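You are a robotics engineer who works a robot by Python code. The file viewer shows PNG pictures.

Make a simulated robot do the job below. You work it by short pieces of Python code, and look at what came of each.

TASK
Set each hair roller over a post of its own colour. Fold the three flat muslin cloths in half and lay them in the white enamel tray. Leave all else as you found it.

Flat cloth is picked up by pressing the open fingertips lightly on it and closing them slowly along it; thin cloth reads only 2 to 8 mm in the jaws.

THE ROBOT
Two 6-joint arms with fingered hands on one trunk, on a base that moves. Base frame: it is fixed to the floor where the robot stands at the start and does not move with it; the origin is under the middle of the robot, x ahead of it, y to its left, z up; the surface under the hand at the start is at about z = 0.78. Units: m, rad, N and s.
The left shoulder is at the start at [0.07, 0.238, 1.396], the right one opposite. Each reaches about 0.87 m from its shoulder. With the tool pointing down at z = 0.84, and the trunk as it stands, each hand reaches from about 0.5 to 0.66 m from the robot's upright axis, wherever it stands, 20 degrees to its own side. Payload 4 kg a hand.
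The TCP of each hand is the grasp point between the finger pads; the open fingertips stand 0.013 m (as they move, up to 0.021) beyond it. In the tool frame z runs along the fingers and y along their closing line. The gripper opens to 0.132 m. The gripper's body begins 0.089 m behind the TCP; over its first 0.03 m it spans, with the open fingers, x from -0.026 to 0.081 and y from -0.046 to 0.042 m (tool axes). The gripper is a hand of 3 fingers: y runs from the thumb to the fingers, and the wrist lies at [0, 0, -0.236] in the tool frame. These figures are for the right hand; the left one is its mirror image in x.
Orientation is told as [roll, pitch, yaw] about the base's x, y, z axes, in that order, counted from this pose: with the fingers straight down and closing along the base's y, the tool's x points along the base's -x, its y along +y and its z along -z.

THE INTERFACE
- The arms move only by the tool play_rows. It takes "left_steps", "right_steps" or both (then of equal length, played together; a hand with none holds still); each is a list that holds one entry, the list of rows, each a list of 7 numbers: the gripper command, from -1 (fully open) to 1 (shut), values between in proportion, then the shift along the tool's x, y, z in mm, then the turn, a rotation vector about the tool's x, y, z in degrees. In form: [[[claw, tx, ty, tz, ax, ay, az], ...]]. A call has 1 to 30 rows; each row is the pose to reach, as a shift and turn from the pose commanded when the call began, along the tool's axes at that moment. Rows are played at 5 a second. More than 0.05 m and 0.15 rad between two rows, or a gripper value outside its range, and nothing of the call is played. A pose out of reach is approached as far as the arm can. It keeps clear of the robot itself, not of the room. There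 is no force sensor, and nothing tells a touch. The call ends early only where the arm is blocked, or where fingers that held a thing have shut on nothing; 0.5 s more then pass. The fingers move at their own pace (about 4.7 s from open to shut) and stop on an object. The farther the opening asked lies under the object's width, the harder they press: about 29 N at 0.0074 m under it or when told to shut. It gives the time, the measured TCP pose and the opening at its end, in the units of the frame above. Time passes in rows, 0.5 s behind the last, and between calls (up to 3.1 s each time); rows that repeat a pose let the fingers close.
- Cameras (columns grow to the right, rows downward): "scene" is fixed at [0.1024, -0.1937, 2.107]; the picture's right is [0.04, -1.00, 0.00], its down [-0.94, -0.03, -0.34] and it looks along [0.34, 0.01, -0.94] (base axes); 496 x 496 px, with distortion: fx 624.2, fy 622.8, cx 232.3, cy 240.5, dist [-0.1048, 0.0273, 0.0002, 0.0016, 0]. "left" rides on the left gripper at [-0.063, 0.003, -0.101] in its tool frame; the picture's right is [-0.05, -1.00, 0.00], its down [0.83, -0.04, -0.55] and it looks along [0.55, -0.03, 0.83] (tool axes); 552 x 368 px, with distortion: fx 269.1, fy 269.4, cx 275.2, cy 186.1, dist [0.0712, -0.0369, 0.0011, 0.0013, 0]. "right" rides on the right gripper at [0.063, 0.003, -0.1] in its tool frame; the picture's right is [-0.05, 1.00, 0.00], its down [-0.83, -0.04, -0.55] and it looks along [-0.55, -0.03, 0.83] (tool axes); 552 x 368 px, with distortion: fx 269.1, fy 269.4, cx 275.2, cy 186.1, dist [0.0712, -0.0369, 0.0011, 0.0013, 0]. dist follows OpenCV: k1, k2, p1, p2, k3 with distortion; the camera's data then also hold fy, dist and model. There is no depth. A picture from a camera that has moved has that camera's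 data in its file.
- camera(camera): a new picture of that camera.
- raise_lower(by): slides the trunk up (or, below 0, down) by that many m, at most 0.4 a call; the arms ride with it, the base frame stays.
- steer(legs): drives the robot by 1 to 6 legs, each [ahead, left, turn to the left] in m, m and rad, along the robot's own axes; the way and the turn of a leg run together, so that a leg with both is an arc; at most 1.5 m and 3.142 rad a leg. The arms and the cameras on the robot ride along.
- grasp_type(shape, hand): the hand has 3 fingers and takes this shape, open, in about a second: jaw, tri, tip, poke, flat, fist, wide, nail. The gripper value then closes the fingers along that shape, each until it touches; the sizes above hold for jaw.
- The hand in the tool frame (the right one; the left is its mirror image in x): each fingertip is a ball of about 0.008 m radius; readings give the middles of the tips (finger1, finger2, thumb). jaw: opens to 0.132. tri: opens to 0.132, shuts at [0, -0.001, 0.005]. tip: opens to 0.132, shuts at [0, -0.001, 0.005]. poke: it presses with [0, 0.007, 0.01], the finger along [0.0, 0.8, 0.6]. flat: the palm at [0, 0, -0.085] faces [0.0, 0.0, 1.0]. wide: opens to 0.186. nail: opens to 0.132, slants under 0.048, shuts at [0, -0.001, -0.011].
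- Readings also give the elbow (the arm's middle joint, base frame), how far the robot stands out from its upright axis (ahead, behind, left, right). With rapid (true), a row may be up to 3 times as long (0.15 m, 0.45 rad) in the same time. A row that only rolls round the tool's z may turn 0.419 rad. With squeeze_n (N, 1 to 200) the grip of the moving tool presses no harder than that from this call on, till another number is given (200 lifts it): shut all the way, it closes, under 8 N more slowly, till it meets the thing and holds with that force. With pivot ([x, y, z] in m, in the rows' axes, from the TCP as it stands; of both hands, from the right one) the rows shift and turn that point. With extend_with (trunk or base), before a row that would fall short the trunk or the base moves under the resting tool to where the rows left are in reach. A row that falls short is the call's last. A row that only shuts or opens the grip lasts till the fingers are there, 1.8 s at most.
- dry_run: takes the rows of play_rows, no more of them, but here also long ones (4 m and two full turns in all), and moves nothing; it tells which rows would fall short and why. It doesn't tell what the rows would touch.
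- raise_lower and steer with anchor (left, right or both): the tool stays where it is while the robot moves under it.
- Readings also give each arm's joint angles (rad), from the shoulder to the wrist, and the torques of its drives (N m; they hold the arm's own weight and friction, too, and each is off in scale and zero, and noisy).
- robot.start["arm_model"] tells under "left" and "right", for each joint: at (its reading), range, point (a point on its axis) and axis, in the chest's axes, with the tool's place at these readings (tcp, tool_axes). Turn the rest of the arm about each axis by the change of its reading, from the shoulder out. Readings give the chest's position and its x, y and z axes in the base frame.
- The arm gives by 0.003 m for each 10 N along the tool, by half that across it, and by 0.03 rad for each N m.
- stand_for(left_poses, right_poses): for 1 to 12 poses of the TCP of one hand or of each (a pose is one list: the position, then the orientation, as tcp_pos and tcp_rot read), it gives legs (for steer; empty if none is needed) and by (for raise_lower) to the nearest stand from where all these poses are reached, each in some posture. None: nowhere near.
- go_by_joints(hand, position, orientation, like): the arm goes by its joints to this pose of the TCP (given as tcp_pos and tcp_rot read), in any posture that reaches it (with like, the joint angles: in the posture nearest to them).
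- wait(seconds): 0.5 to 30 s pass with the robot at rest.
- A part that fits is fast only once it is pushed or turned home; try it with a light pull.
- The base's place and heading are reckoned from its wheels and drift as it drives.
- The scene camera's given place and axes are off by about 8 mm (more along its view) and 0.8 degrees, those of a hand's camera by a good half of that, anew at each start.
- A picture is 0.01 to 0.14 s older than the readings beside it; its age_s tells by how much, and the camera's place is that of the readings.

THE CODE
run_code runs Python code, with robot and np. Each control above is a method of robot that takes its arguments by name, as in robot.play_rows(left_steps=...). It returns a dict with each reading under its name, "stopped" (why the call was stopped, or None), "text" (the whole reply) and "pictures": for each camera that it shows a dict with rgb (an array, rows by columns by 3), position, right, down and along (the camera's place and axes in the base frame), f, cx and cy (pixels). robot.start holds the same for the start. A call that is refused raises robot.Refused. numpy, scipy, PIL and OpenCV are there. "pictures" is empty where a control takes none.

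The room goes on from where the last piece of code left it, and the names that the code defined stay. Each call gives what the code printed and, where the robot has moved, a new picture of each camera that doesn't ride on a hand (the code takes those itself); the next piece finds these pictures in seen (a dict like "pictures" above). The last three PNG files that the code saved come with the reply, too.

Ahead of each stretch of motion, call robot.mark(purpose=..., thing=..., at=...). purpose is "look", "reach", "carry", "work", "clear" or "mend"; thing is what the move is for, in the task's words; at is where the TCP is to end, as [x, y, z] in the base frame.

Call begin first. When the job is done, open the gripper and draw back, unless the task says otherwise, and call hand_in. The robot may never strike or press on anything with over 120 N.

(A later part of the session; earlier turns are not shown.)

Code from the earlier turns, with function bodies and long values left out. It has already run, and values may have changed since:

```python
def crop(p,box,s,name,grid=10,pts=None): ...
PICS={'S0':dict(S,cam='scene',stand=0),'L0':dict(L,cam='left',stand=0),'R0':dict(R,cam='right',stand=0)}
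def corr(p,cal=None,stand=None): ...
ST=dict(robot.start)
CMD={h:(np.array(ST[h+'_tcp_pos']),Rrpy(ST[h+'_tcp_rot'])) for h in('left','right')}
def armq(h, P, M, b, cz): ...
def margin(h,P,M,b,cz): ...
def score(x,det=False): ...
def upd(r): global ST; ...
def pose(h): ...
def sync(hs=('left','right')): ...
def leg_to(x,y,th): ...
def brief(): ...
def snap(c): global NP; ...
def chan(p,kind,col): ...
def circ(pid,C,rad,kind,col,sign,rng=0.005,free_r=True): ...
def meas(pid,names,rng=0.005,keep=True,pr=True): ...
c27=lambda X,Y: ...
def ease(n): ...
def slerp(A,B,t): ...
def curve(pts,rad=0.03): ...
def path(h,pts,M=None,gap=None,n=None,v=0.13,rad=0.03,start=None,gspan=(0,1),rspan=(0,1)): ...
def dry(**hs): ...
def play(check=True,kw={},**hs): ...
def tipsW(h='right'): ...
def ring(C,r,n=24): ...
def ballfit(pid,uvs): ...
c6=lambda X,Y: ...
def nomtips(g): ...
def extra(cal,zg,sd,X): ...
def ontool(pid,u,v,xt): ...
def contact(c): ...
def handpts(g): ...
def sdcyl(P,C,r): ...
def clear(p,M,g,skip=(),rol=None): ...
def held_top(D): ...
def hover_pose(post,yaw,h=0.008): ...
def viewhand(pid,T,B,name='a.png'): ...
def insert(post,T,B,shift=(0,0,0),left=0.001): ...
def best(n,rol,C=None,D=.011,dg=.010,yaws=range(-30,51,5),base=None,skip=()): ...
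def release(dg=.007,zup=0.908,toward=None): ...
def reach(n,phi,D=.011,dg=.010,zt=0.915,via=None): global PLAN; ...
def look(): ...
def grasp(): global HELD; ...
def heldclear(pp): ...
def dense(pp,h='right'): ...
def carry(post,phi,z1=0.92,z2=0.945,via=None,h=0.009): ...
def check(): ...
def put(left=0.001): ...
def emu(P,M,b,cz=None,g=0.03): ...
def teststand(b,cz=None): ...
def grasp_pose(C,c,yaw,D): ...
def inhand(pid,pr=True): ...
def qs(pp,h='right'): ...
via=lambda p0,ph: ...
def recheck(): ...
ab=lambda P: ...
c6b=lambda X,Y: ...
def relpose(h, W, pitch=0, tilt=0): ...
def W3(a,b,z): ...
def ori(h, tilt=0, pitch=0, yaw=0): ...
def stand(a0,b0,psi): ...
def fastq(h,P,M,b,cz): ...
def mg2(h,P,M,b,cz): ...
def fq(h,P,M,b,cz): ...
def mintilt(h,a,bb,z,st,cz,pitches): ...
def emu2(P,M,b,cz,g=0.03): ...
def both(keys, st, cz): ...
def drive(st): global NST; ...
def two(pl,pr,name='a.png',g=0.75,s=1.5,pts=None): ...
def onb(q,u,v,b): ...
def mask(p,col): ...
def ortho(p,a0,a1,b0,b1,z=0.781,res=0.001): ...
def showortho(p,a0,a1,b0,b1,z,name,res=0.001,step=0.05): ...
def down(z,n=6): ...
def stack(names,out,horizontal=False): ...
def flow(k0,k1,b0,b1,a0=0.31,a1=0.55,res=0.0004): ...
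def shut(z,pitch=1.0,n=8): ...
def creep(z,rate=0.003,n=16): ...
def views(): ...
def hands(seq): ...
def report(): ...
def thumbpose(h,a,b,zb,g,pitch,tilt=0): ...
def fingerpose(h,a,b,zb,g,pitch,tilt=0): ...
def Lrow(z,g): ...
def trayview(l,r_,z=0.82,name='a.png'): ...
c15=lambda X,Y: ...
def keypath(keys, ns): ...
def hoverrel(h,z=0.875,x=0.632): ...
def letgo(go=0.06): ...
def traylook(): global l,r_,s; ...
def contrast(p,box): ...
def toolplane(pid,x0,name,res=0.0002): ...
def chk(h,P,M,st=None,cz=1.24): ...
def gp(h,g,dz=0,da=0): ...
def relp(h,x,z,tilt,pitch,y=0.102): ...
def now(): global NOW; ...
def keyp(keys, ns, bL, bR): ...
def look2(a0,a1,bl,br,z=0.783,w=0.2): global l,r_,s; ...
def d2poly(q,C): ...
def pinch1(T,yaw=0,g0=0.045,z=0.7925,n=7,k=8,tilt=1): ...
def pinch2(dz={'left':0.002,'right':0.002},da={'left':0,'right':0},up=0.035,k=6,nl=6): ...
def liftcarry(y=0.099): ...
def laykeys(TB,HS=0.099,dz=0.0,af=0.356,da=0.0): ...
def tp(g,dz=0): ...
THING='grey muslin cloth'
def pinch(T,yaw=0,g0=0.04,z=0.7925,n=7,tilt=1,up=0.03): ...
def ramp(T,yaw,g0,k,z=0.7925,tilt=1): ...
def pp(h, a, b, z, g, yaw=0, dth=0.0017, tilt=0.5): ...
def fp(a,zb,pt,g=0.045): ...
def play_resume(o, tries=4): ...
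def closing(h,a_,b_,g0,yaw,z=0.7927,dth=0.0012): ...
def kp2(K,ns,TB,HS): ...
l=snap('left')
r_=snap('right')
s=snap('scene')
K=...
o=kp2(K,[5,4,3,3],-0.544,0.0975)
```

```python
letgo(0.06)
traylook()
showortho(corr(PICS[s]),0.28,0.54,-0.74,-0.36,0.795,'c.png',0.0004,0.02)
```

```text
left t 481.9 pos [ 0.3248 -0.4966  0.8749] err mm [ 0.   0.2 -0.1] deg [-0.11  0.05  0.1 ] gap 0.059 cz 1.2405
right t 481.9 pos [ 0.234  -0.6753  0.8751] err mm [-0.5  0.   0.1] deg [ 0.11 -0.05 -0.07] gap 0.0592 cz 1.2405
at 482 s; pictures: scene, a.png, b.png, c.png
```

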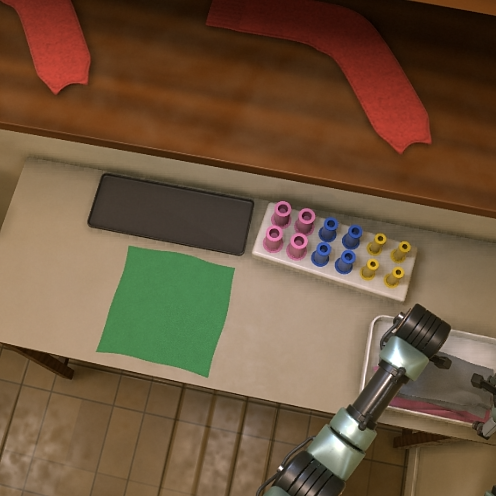

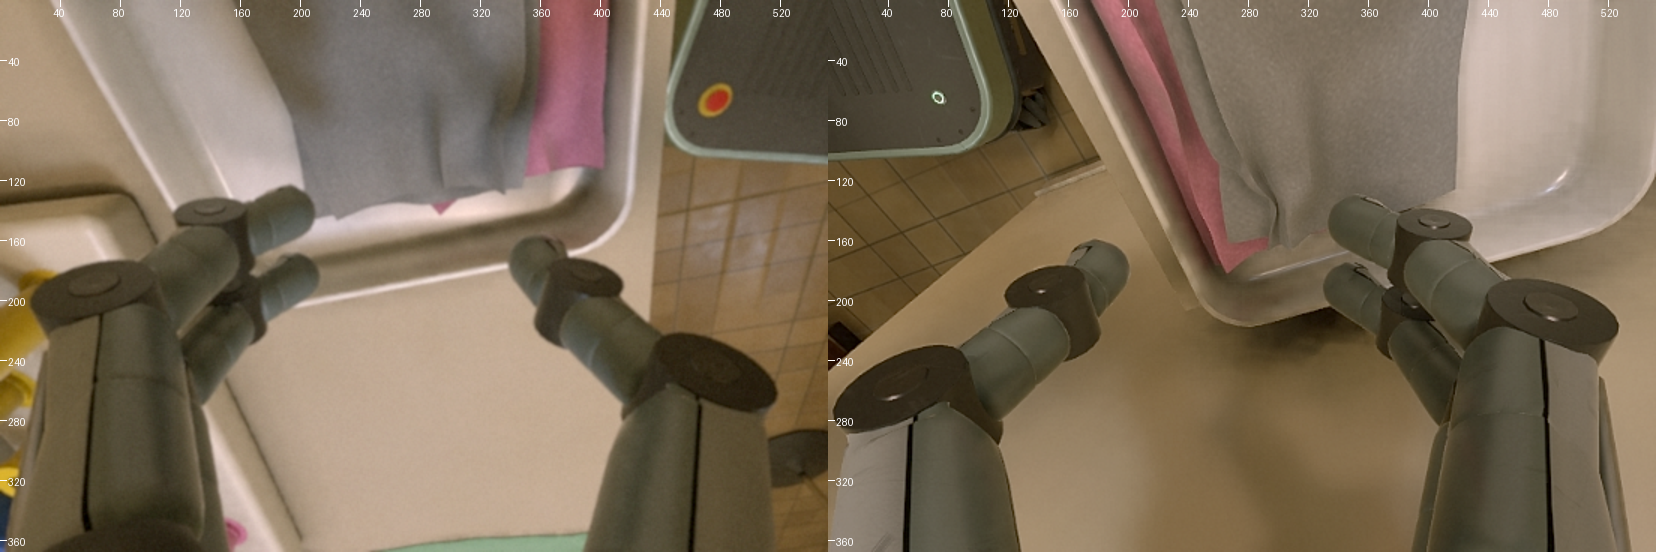

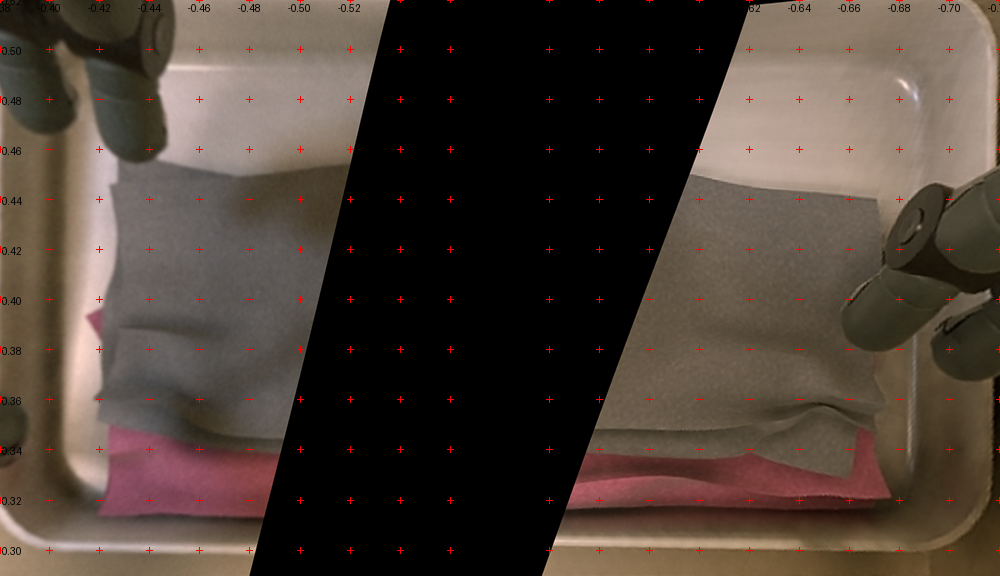

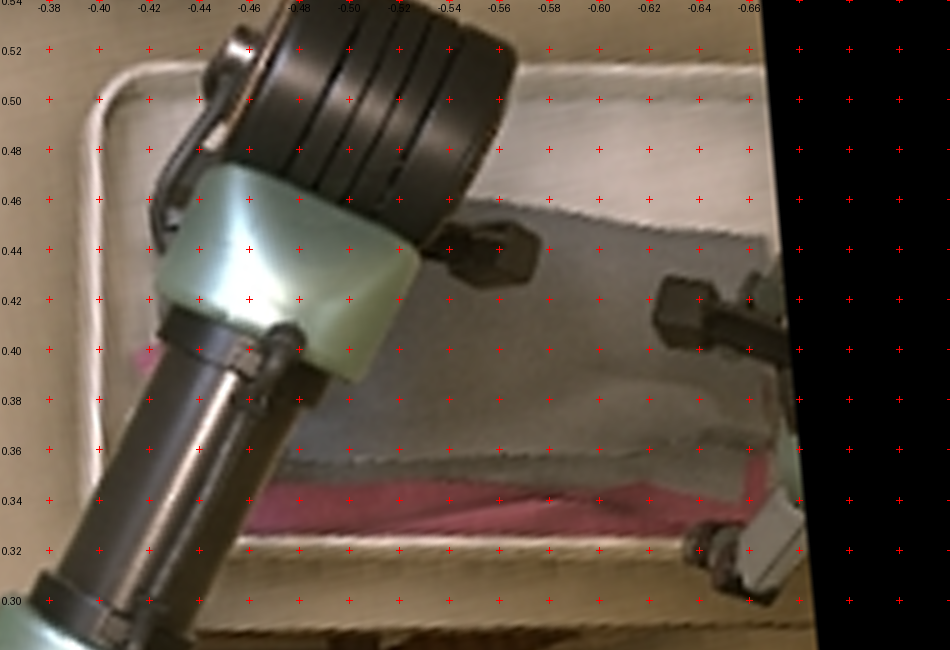

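```python
THING='green muslin cloth'
robot.mark(purpose='reach',thing=THING,at=W3(0.432,-0.06,0.875).tolist())
drive(stand(-0.20,0.04,0));now()
for h in CMD: print(h,ab(CMD[h][0]).round(4))
look2(0.28,0.59,0.14,-0.06,z=0.782)
showortho(corr(PICS[s]),0.28,0.54,-0.74,-0.36,0.795,'c.png',0.0004,0.02)
```

```text
t 484.8 base a,b [-0.2007  0.0442] psi 0.76 stopped None
left [0.4302 0.1526 0.875 ]
right [ 0.4324 -0.0478  0.8754]
at 485 s; pictures: scene, a.png, b.png, c.png
```

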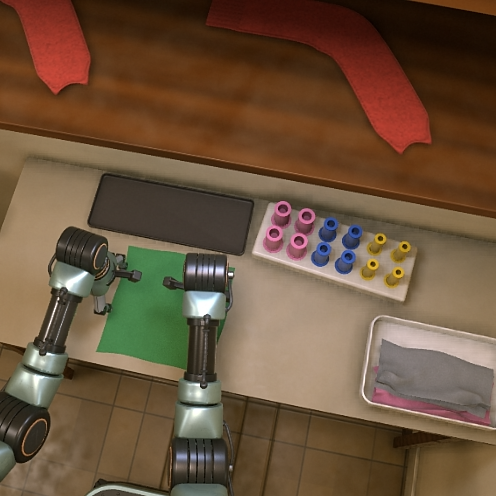

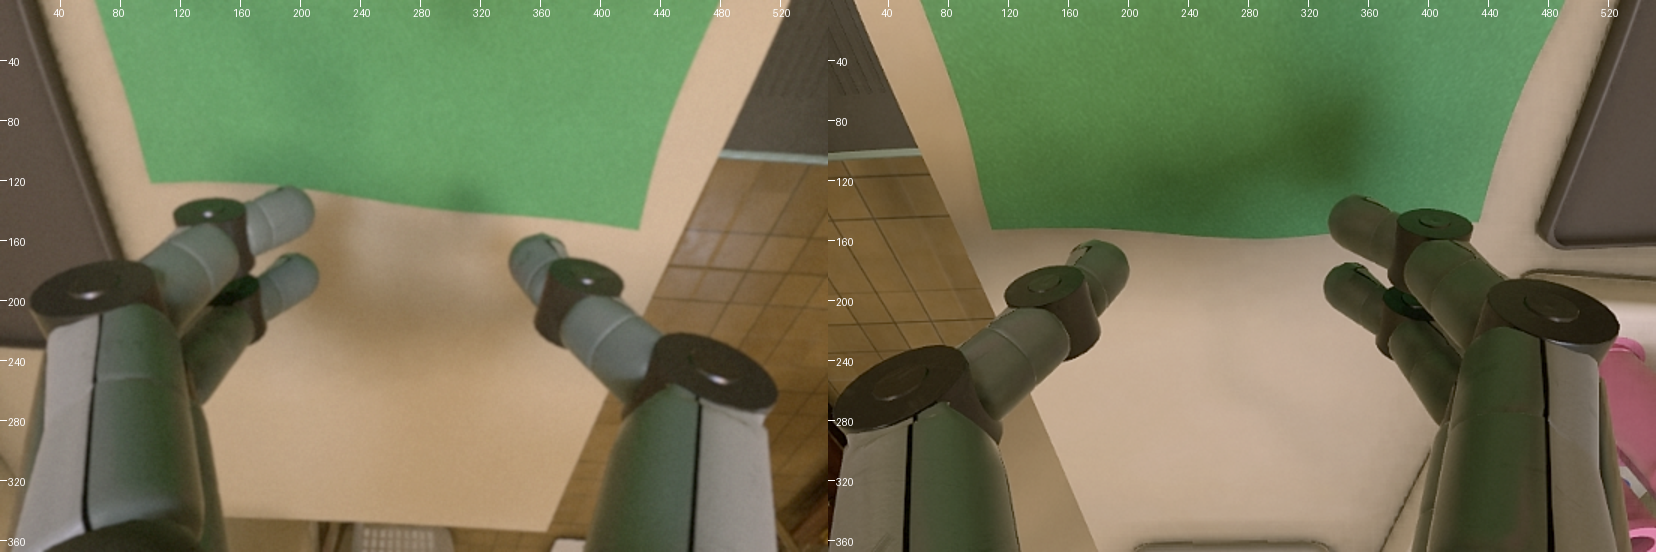

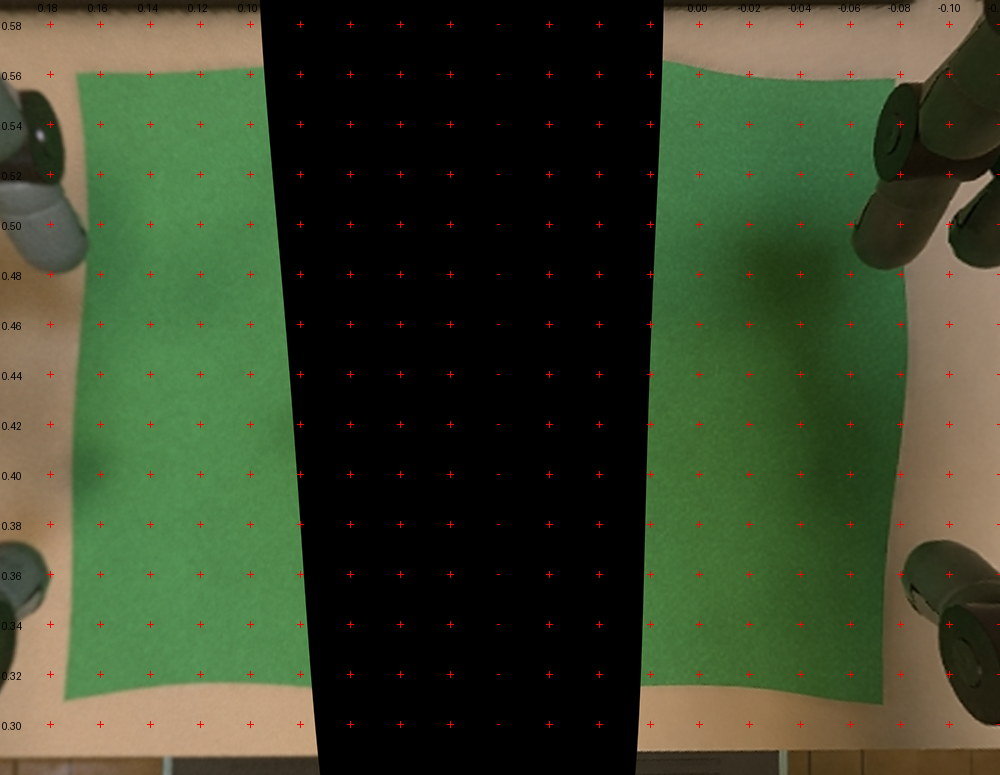

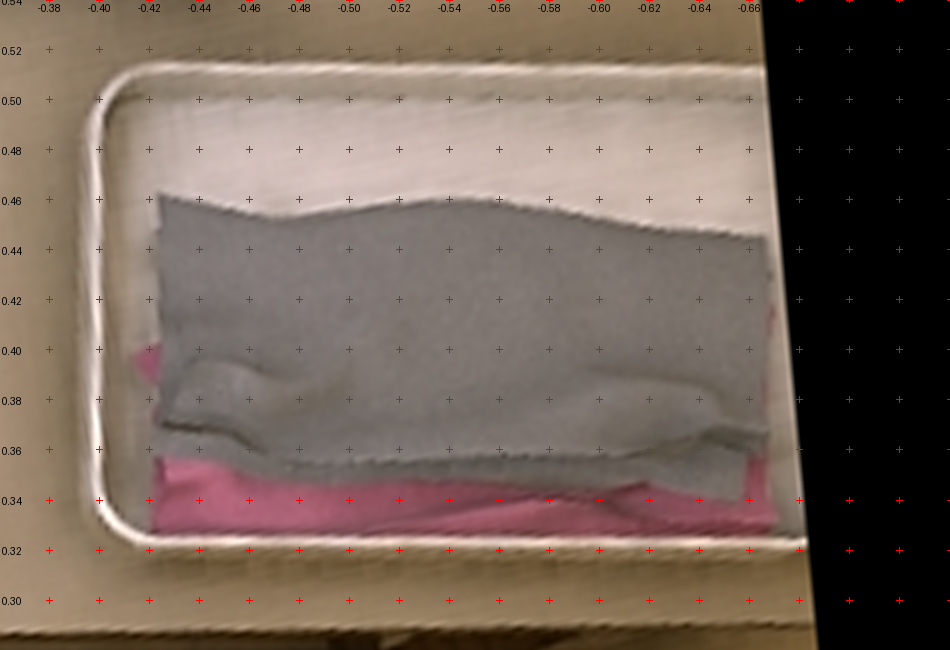

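```python
TG={'left':(0.4378,0.144),'right':(0.434,-0.057)};g0=0.06
o={}
for h,(a_,b_) in TG.items():
    P=pp(h,a_,b_,0.7927,g0,-1,0.0012)
    o[h]=path(h,[P[0]+[0,0,0.035],P[0]],P[1],g0,n=8,rspan=(0,0.7),rad=0.02)+closing(h,a_,b_,g0,-1)
    print(len(o[h]),float(chk(h,*P[:2])))
robot.mark(purpose='reach',thing=THING,at=o['right'][-1][0].tolist())
play_resume(o)
for h in CMD: print(h,[ab(t).round(4) for t in tipsW(h)])
look2(0.30,0.57,0.144,-0.057)
crop(PICS[s],(90,235,245,390),6,'c.png',10)
```

```text
26 0.082
26 0.087
left t 489.7 pos [0.4581 0.0693 0.7962] err mm [ 2.6 -1.1  2. ] deg [-0.22 -0.81  0.05] gap 0.0257 cz 1.2405
right t 489.7 pos [ 0.4191 -0.1285  0.7937] err mm [ 0.3 -1.3 -0.5] deg [ 0.03 -0.56  0.02] gap 0.0119 cz 1.2405
STOPPED stopped in row 17 (left hand): the held thing left the tool; the commanded pose is now the measured one t: 489.7
left_tcp_pos: [0.4581, 0.0693, 0.7962]
left_tcp_rot: [0.035, -0.01, -1.752]
left_finger_gap: 0.0257
left_shape: jaw
left_fingertips: [[-0.0116, 0.0208, 0.0052], [0.0116, 0.0195, 0.0046], [-0.0003, -0.0238, 0.0052]]
left_joint angles: [0.848, -0.255, 0.0, 0.724, -0.164, -1.55, 0.157]
left_joint torques: [15.69, -3.01, -0.33, 4.5, 0.22, -0.34, 0.09]
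left_elbow: [0.151, 0.183, 1.058]
right_t
resume at 16
left t 493.3 pos [0.455  0.0701 0.7935] err mm [-0.5 -0.3 -0.7] deg [-0.08 -0.02  0.04] gap 0.0045 cz 1.2405
right t 493.3 pos [ 0.4194 -0.1268  0.7936] err mm [ 0.6  0.4 -0.6] deg [-0.12 -0.13  0.02] gap 0.0049 cz 1.2405
left [array([0.4403, 0.1309, 0.7903]), array([0.4438, 0.155 , 0.7901]), array([0.4341, 0.1435, 0.7937])]
right [array([ 0.4403, -0.0449,  0.7914]), array([ 0.4419, -0.0688,  0.7898]), array([ 0.4292, -0.0562,  0.7909])]
at 493 s; pictures: scene, a.png, b.png, c.png
```

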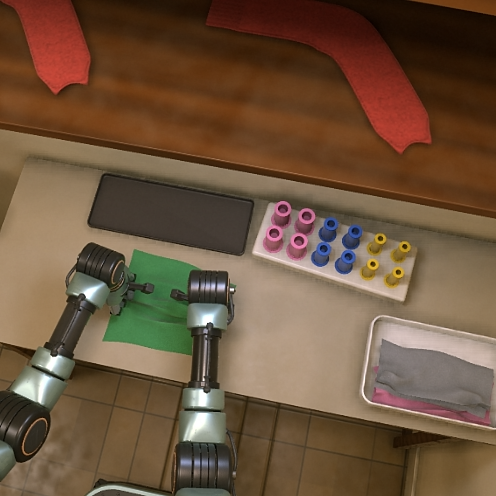

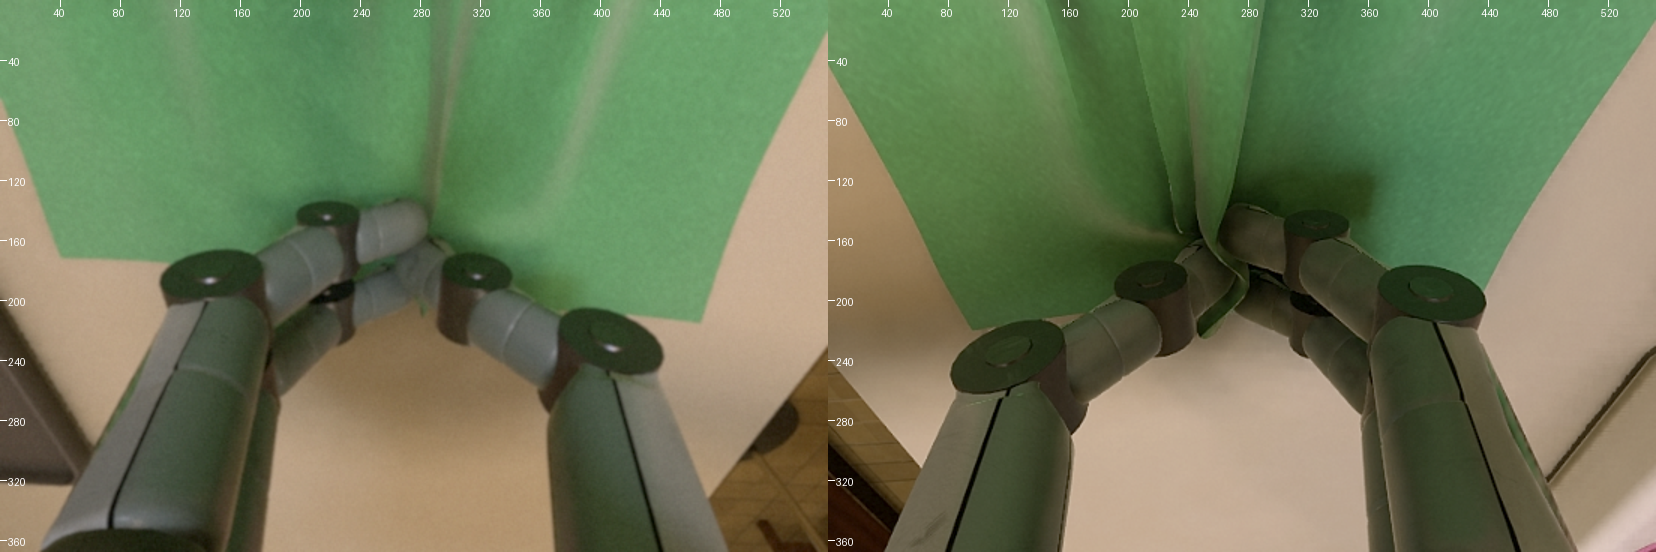

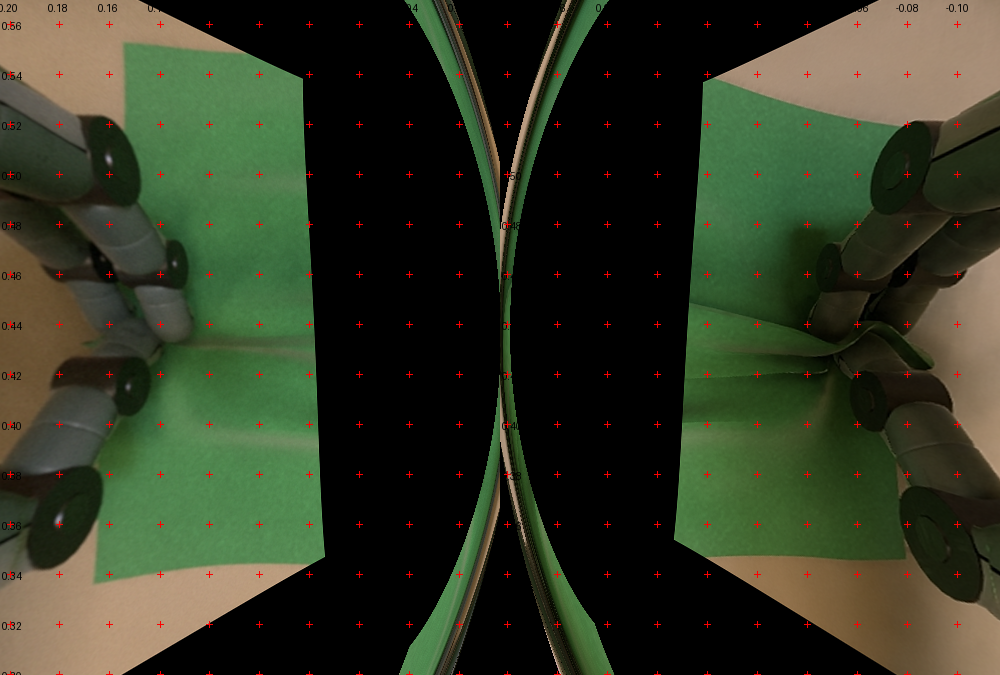

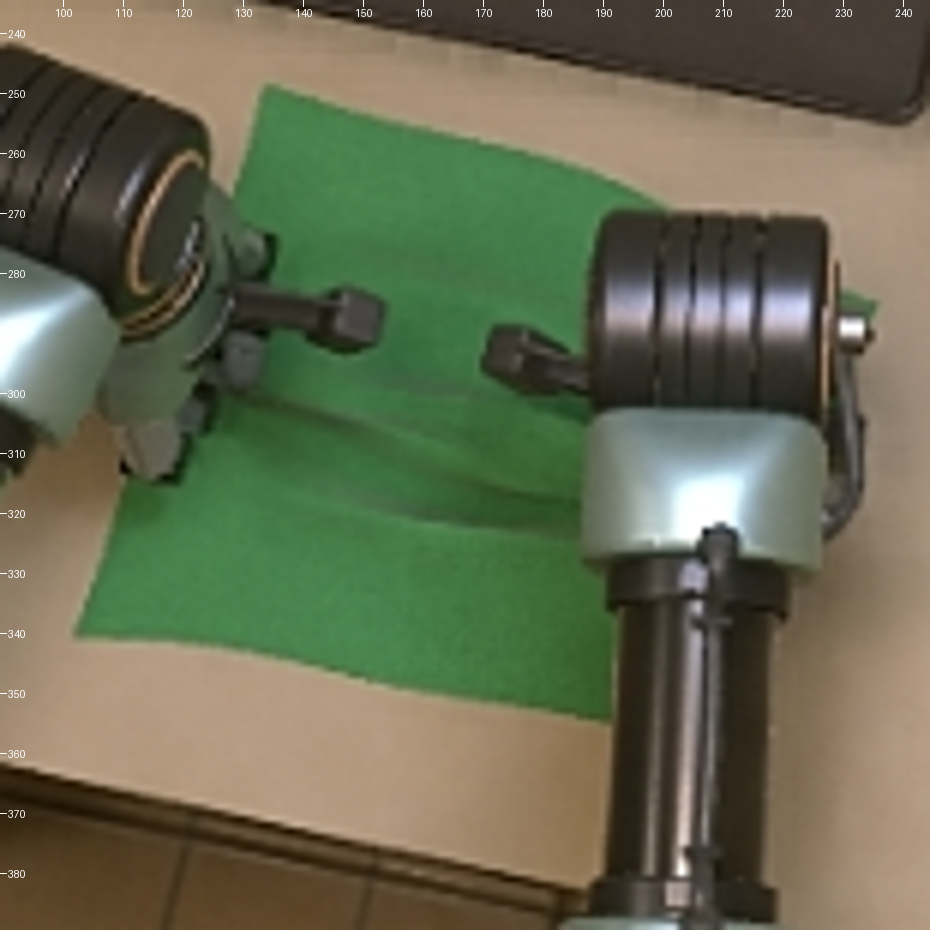

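```python
o={h:path(h,[CMD[h][0]+[0,0,0.035]],None,0,n=6) for h in CMD}
robot.mark(purpose='work',thing=THING,at=o['right'][-1][0].tolist())
play(**o)
look2(0.30,0.57,0.144,-0.057)
crop(PICS[s],(90,235,245,390),6,'c.png',10)
```

```text
left t 494.9 pos [0.4549 0.0704 0.8287] err mm [-0.6 -0.  -0.5] deg [-0.19  0.    0.04] gap 0.0038 cz 1.2405
right t 494.9 pos [ 0.4188 -0.1262  0.8283] err mm [-0.   1.  -0.9] deg [ 0.01 -0.04  0.02] gap 0.0045 cz 1.2405
at 497 s; pictures: scene, a.png, b.png, c.png
```

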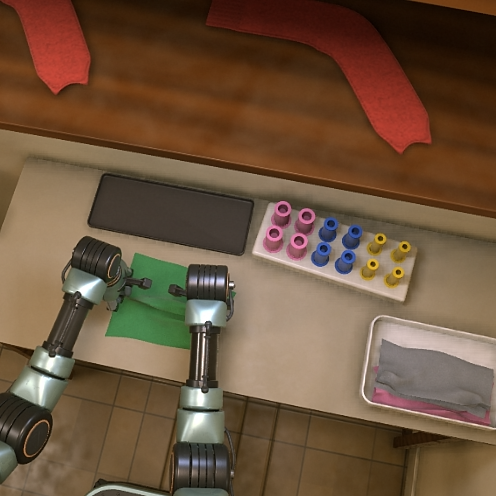

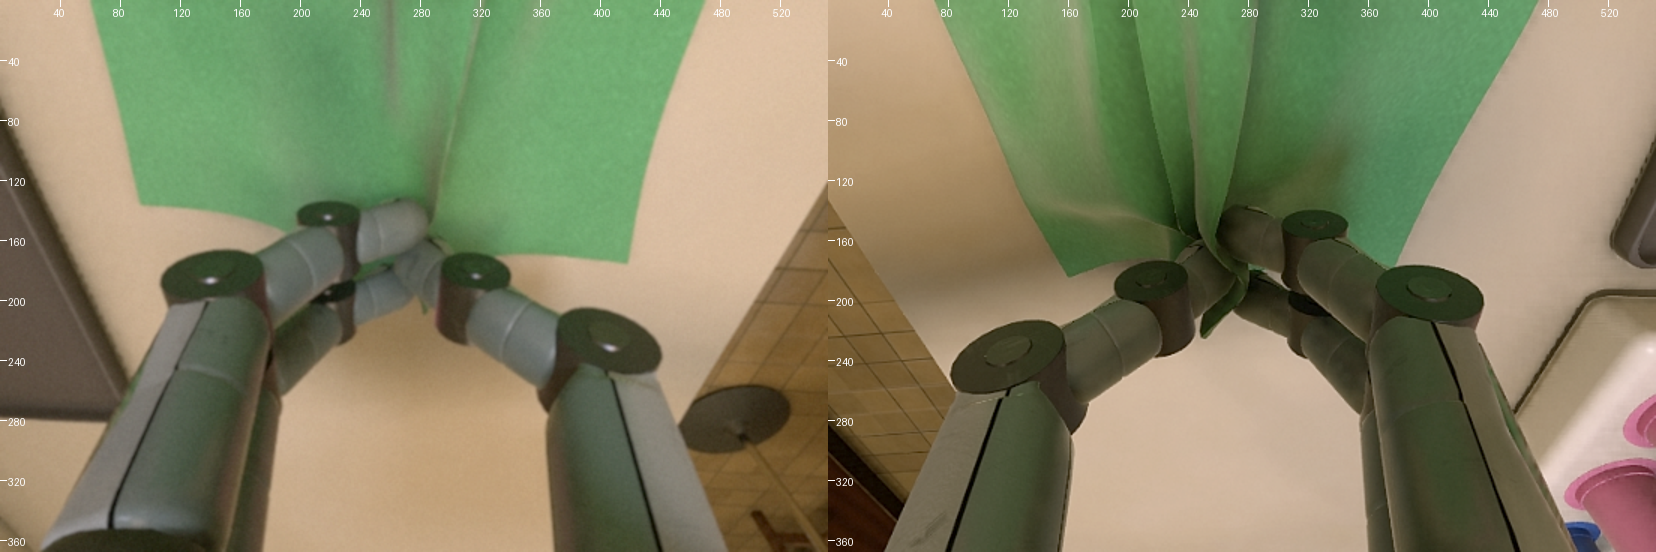

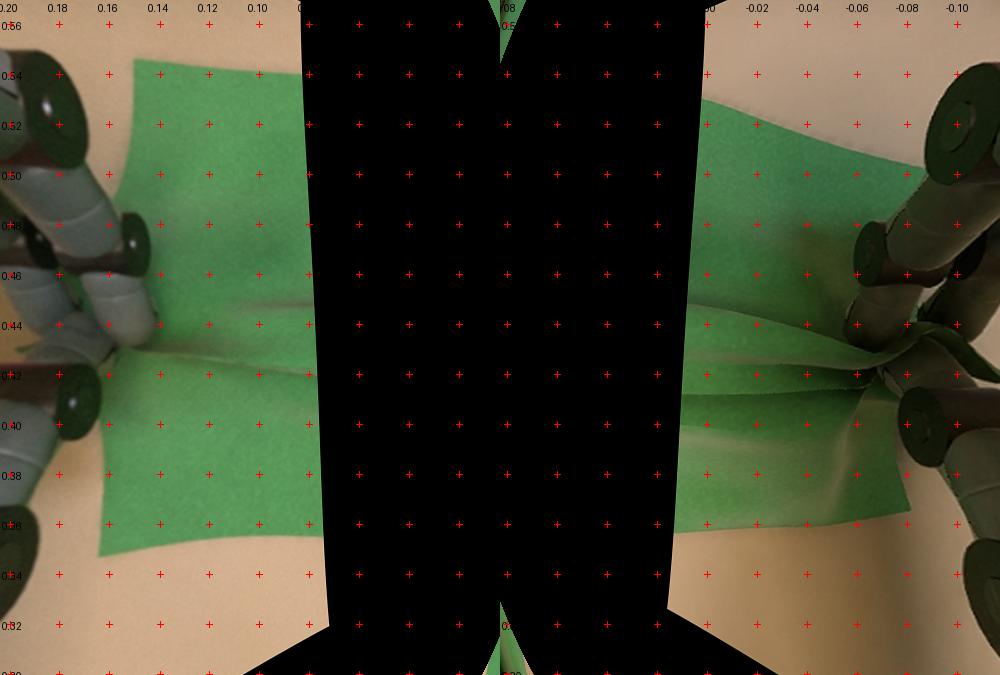

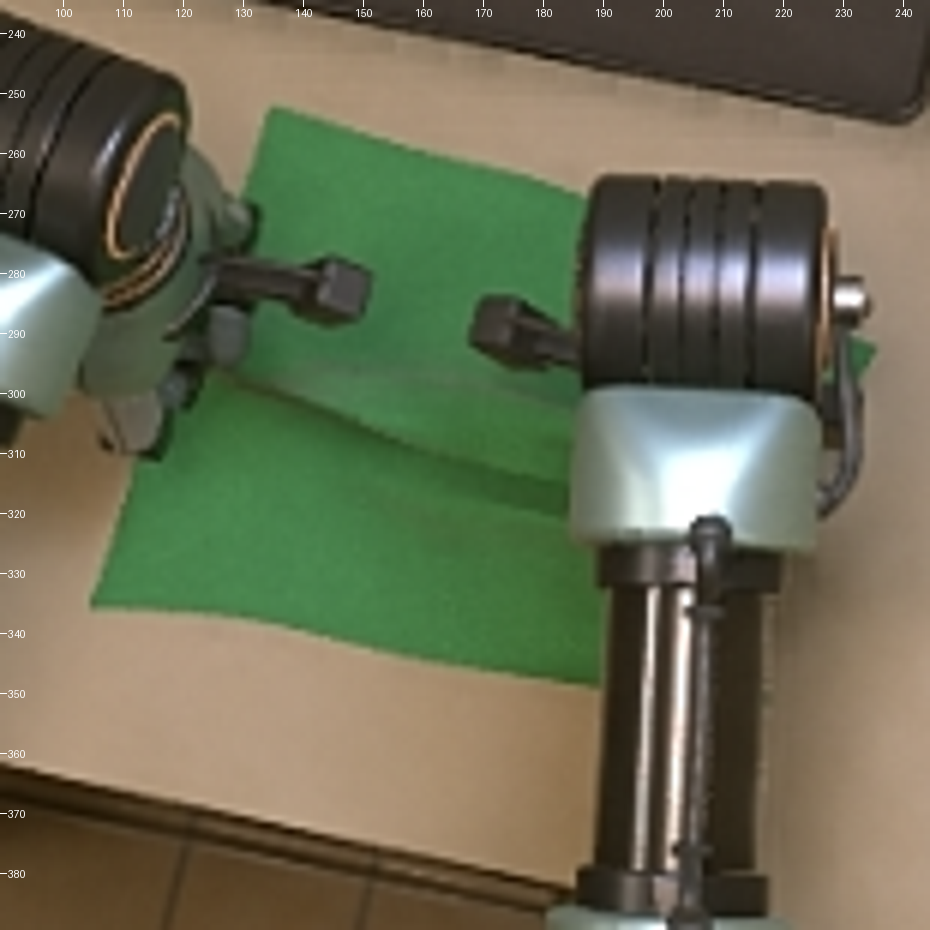

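```python
print(np.linalg.norm(CMD['left'][0]-CMD['right'][0]))
liftcarry(0.100)
robot.mark(purpose='carry',thing=THING,at=W3(0.385,-0.647,0.975).tolist())
drive(stand(-0.230,-0.343,-17.5));now()
for h in CMD: print(h,ab(CMD[h][0]).round(4),ST[h+'_finger_gap'])
l=snap('left');r_=snap('right');s=snap('scene');two(l,r_,'c.png')
trayview(l,r_);crop(PICS[s],(346,280,496,440),6,'b.png',10)
```

```text
0.2010359171889441
left t 500.2 pos [0.4907 0.0738 0.9749] err mm [-0.9  0.1 -0.1] deg [-0.09  0.07  0.07] gap 0.0036 cz 1.2405
right t 500.2 pos [ 0.4611 -0.1233  0.9742] err mm [-0.4  0.7 -0.8] deg [0.1  0.04 0.02] gap 0.0047 cz 1.2405
t 503.3 base a,b [-0.2299 -0.3437] psi -17.34 stopped None
left [ 0.4423 -0.4527  0.9744] 0.0032
right [ 0.3824 -0.6429  0.9745] 0.0047
at 505 s; pictures: scene, c.png, a.png, b.png
```

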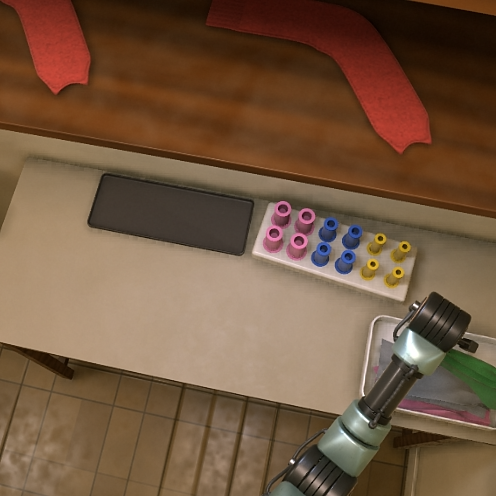

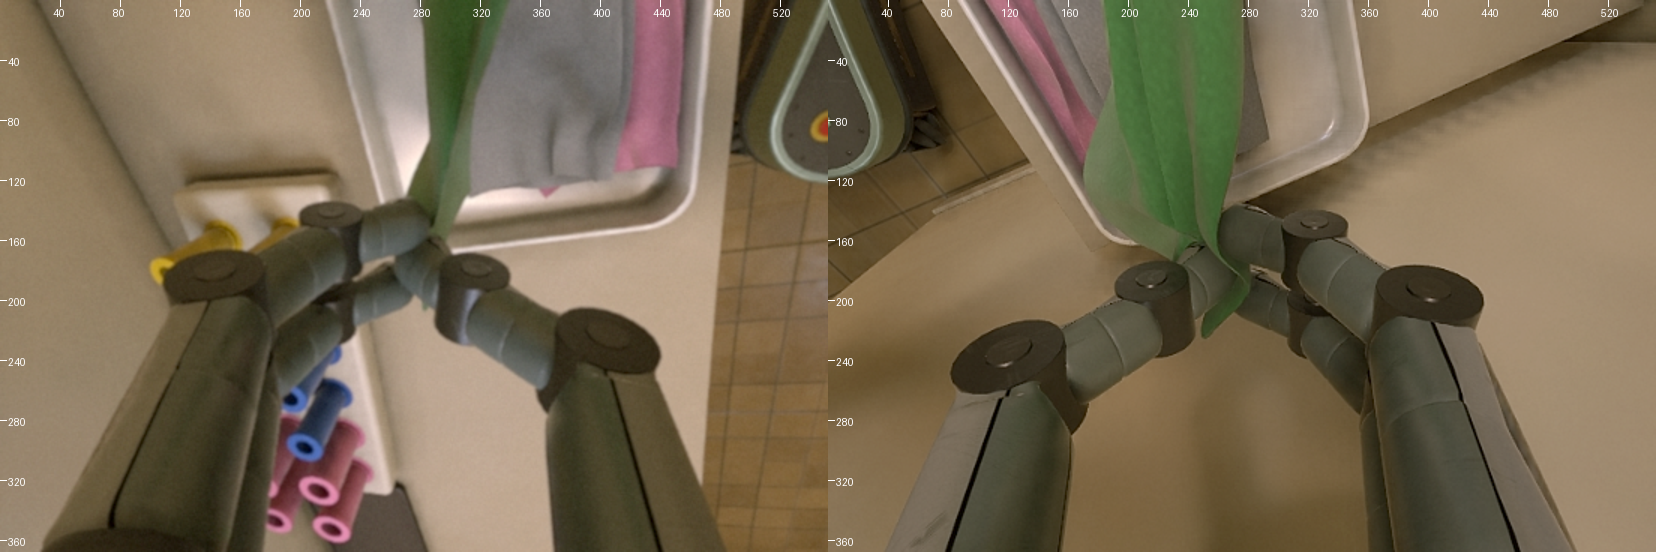

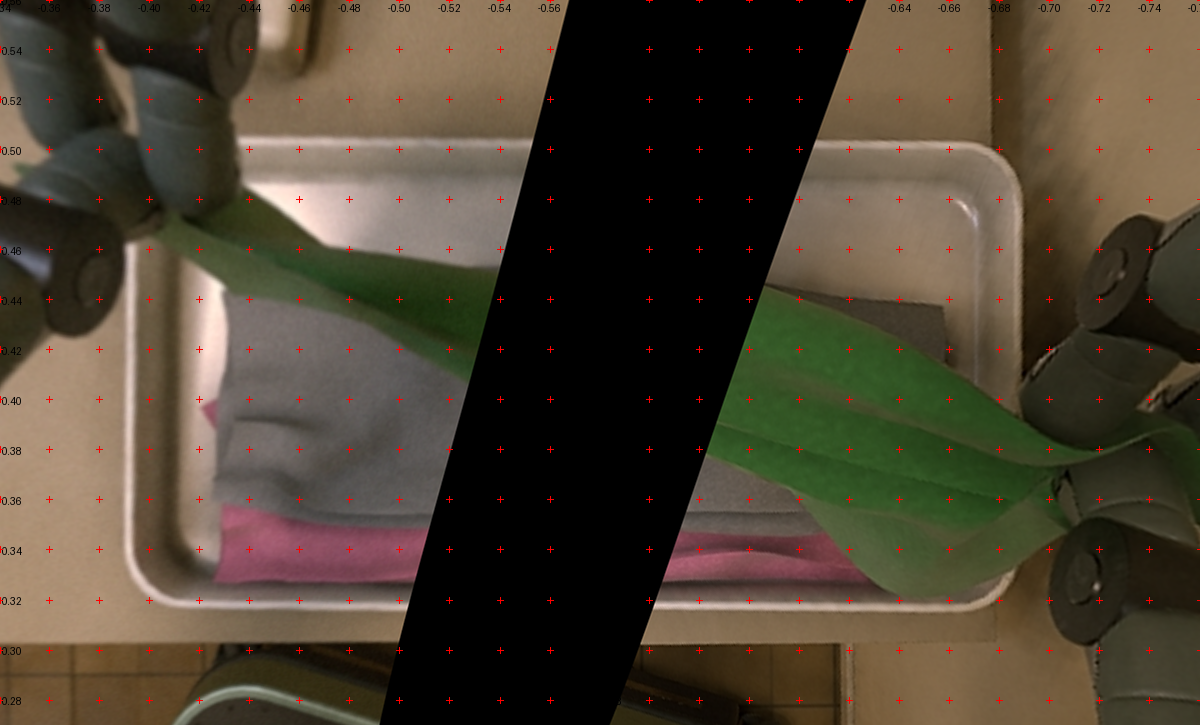

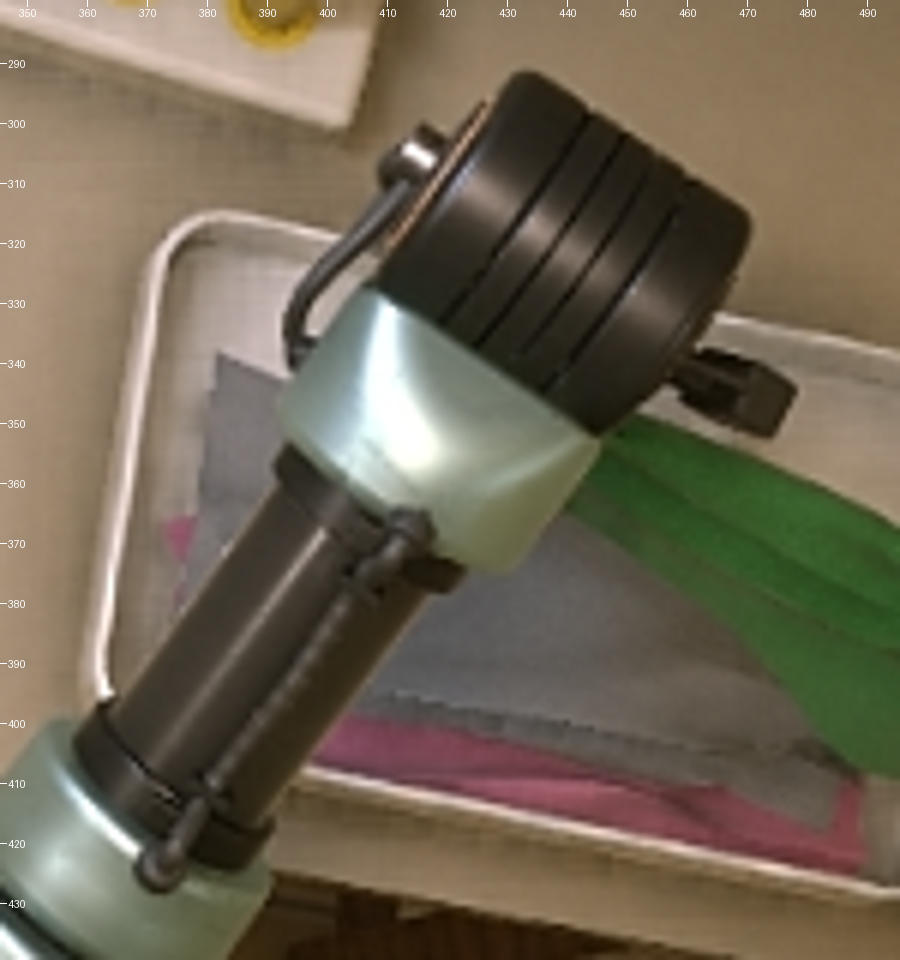

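```python
K={'right':[(0.515,0.962,-1,32),(0.532,0.93,-1,42),(0.533,0.888,-1,48)],'left':[(0.512,0.968,6,16),(0.521,0.942,6,20),(0.521,0.914,6,23)]}
o=kp2(K,[8,2,3],-0.540,0.099)
print(max(np.linalg.norm(a[0]-b[0]) for a,b in zip(o['left'],o['right'])))
robot.mark(purpose='carry',thing=THING,at=W3(0.39,-0.639,0.821).tolist())
play(**o)
l=snap('left');r_=snap('right');s=snap('scene');two(l,r_,'c.png')
crop(PICS[s],(376,280,496,400),8,'b.png',10)
```

```text
right [0.073, 0.106, 0.107]
left [0.169, 0.178, 0.146]
0.20005999100269883
right t 509.4 pos [ 0.4213 -0.7192  0.8879] err mm [ 0.  -1.6 -0.1] deg [ 0.09 -0.03  0.06] gap 0.0047 cz 1.2405
left t 509.4 pos [ 0.4415 -0.5228  0.914 ] err mm [-0.3 -2.5  0. ] deg [ 0.22  0.09 -0.06] gap 0.0032 cz 1.2405
at 511 s; pictures: scene, c.png, b.png
```

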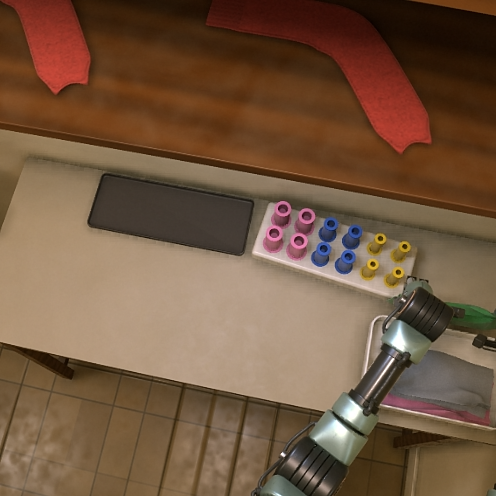

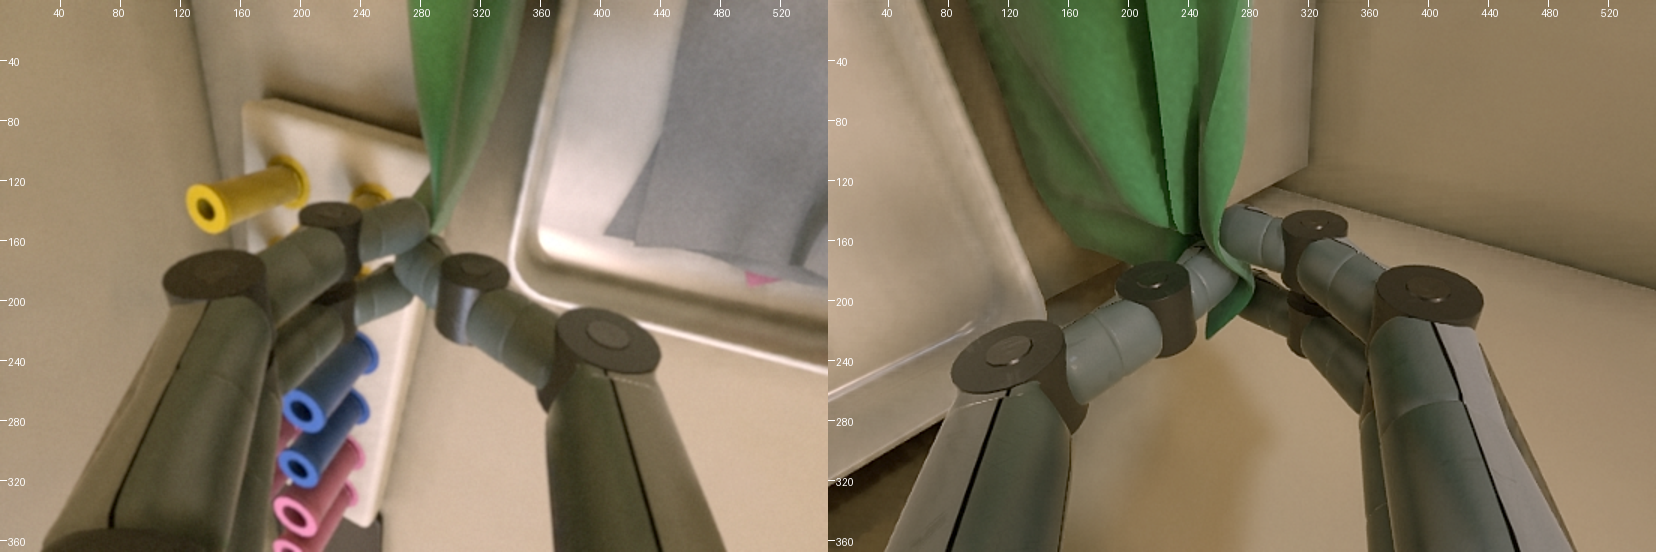

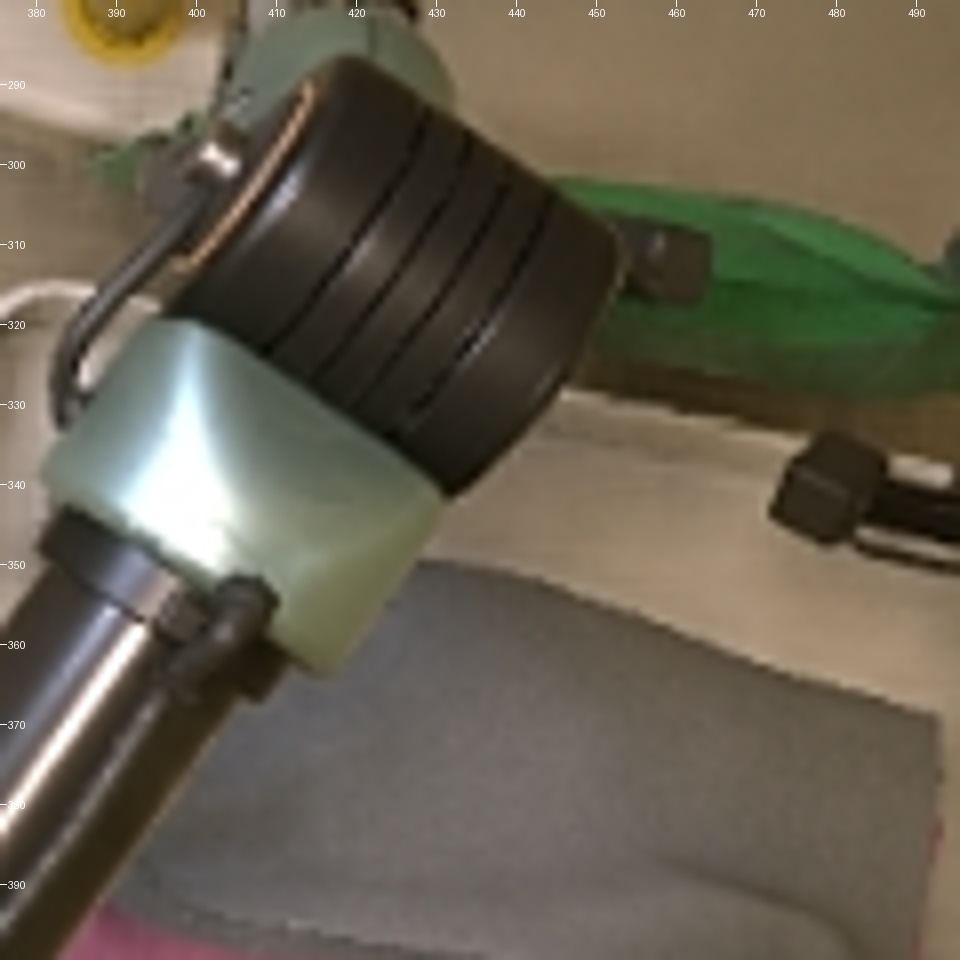

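```python
K={'right':[(0.475,0.866,-1,37),(0.428,0.846,-1,26),(0.402,0.831,-1,20),(0.390,0.820,-1,18)],'left':[(0.47,0.884,10,14),(0.415,0.858,14,8),(0.385,0.835,17,6),(0.370,0.821,20,5)]}
o=kp2(K,[5,4,3,3],-0.540,0.099)
play(**o)
traylook()
showortho(corr(PICS[s]),0.28,0.54,-0.74,-0.36,0.80,'c.png',0.0004,0.02)
```

```text
right [0.062, 0.047, 0.043, 0.038]
left [0.121, 0.067, 0.033, 0.028]
right t 518.8 pos [ 0.28   -0.6959  0.8196] err mm [-0.2 -1.7 -0.4] deg [-0.06 -0.21  0.03] gap 0.0047 cz 1.2405
left t 518.8 pos [ 0.2922 -0.4967  0.8213] err mm [-0.7 -1.1  0.3] deg [ 0.06 -0.19  0.11] gap 0.0029 cz 1.2405
at 521 s; pictures: scene, a.png, b.png, c.png
```

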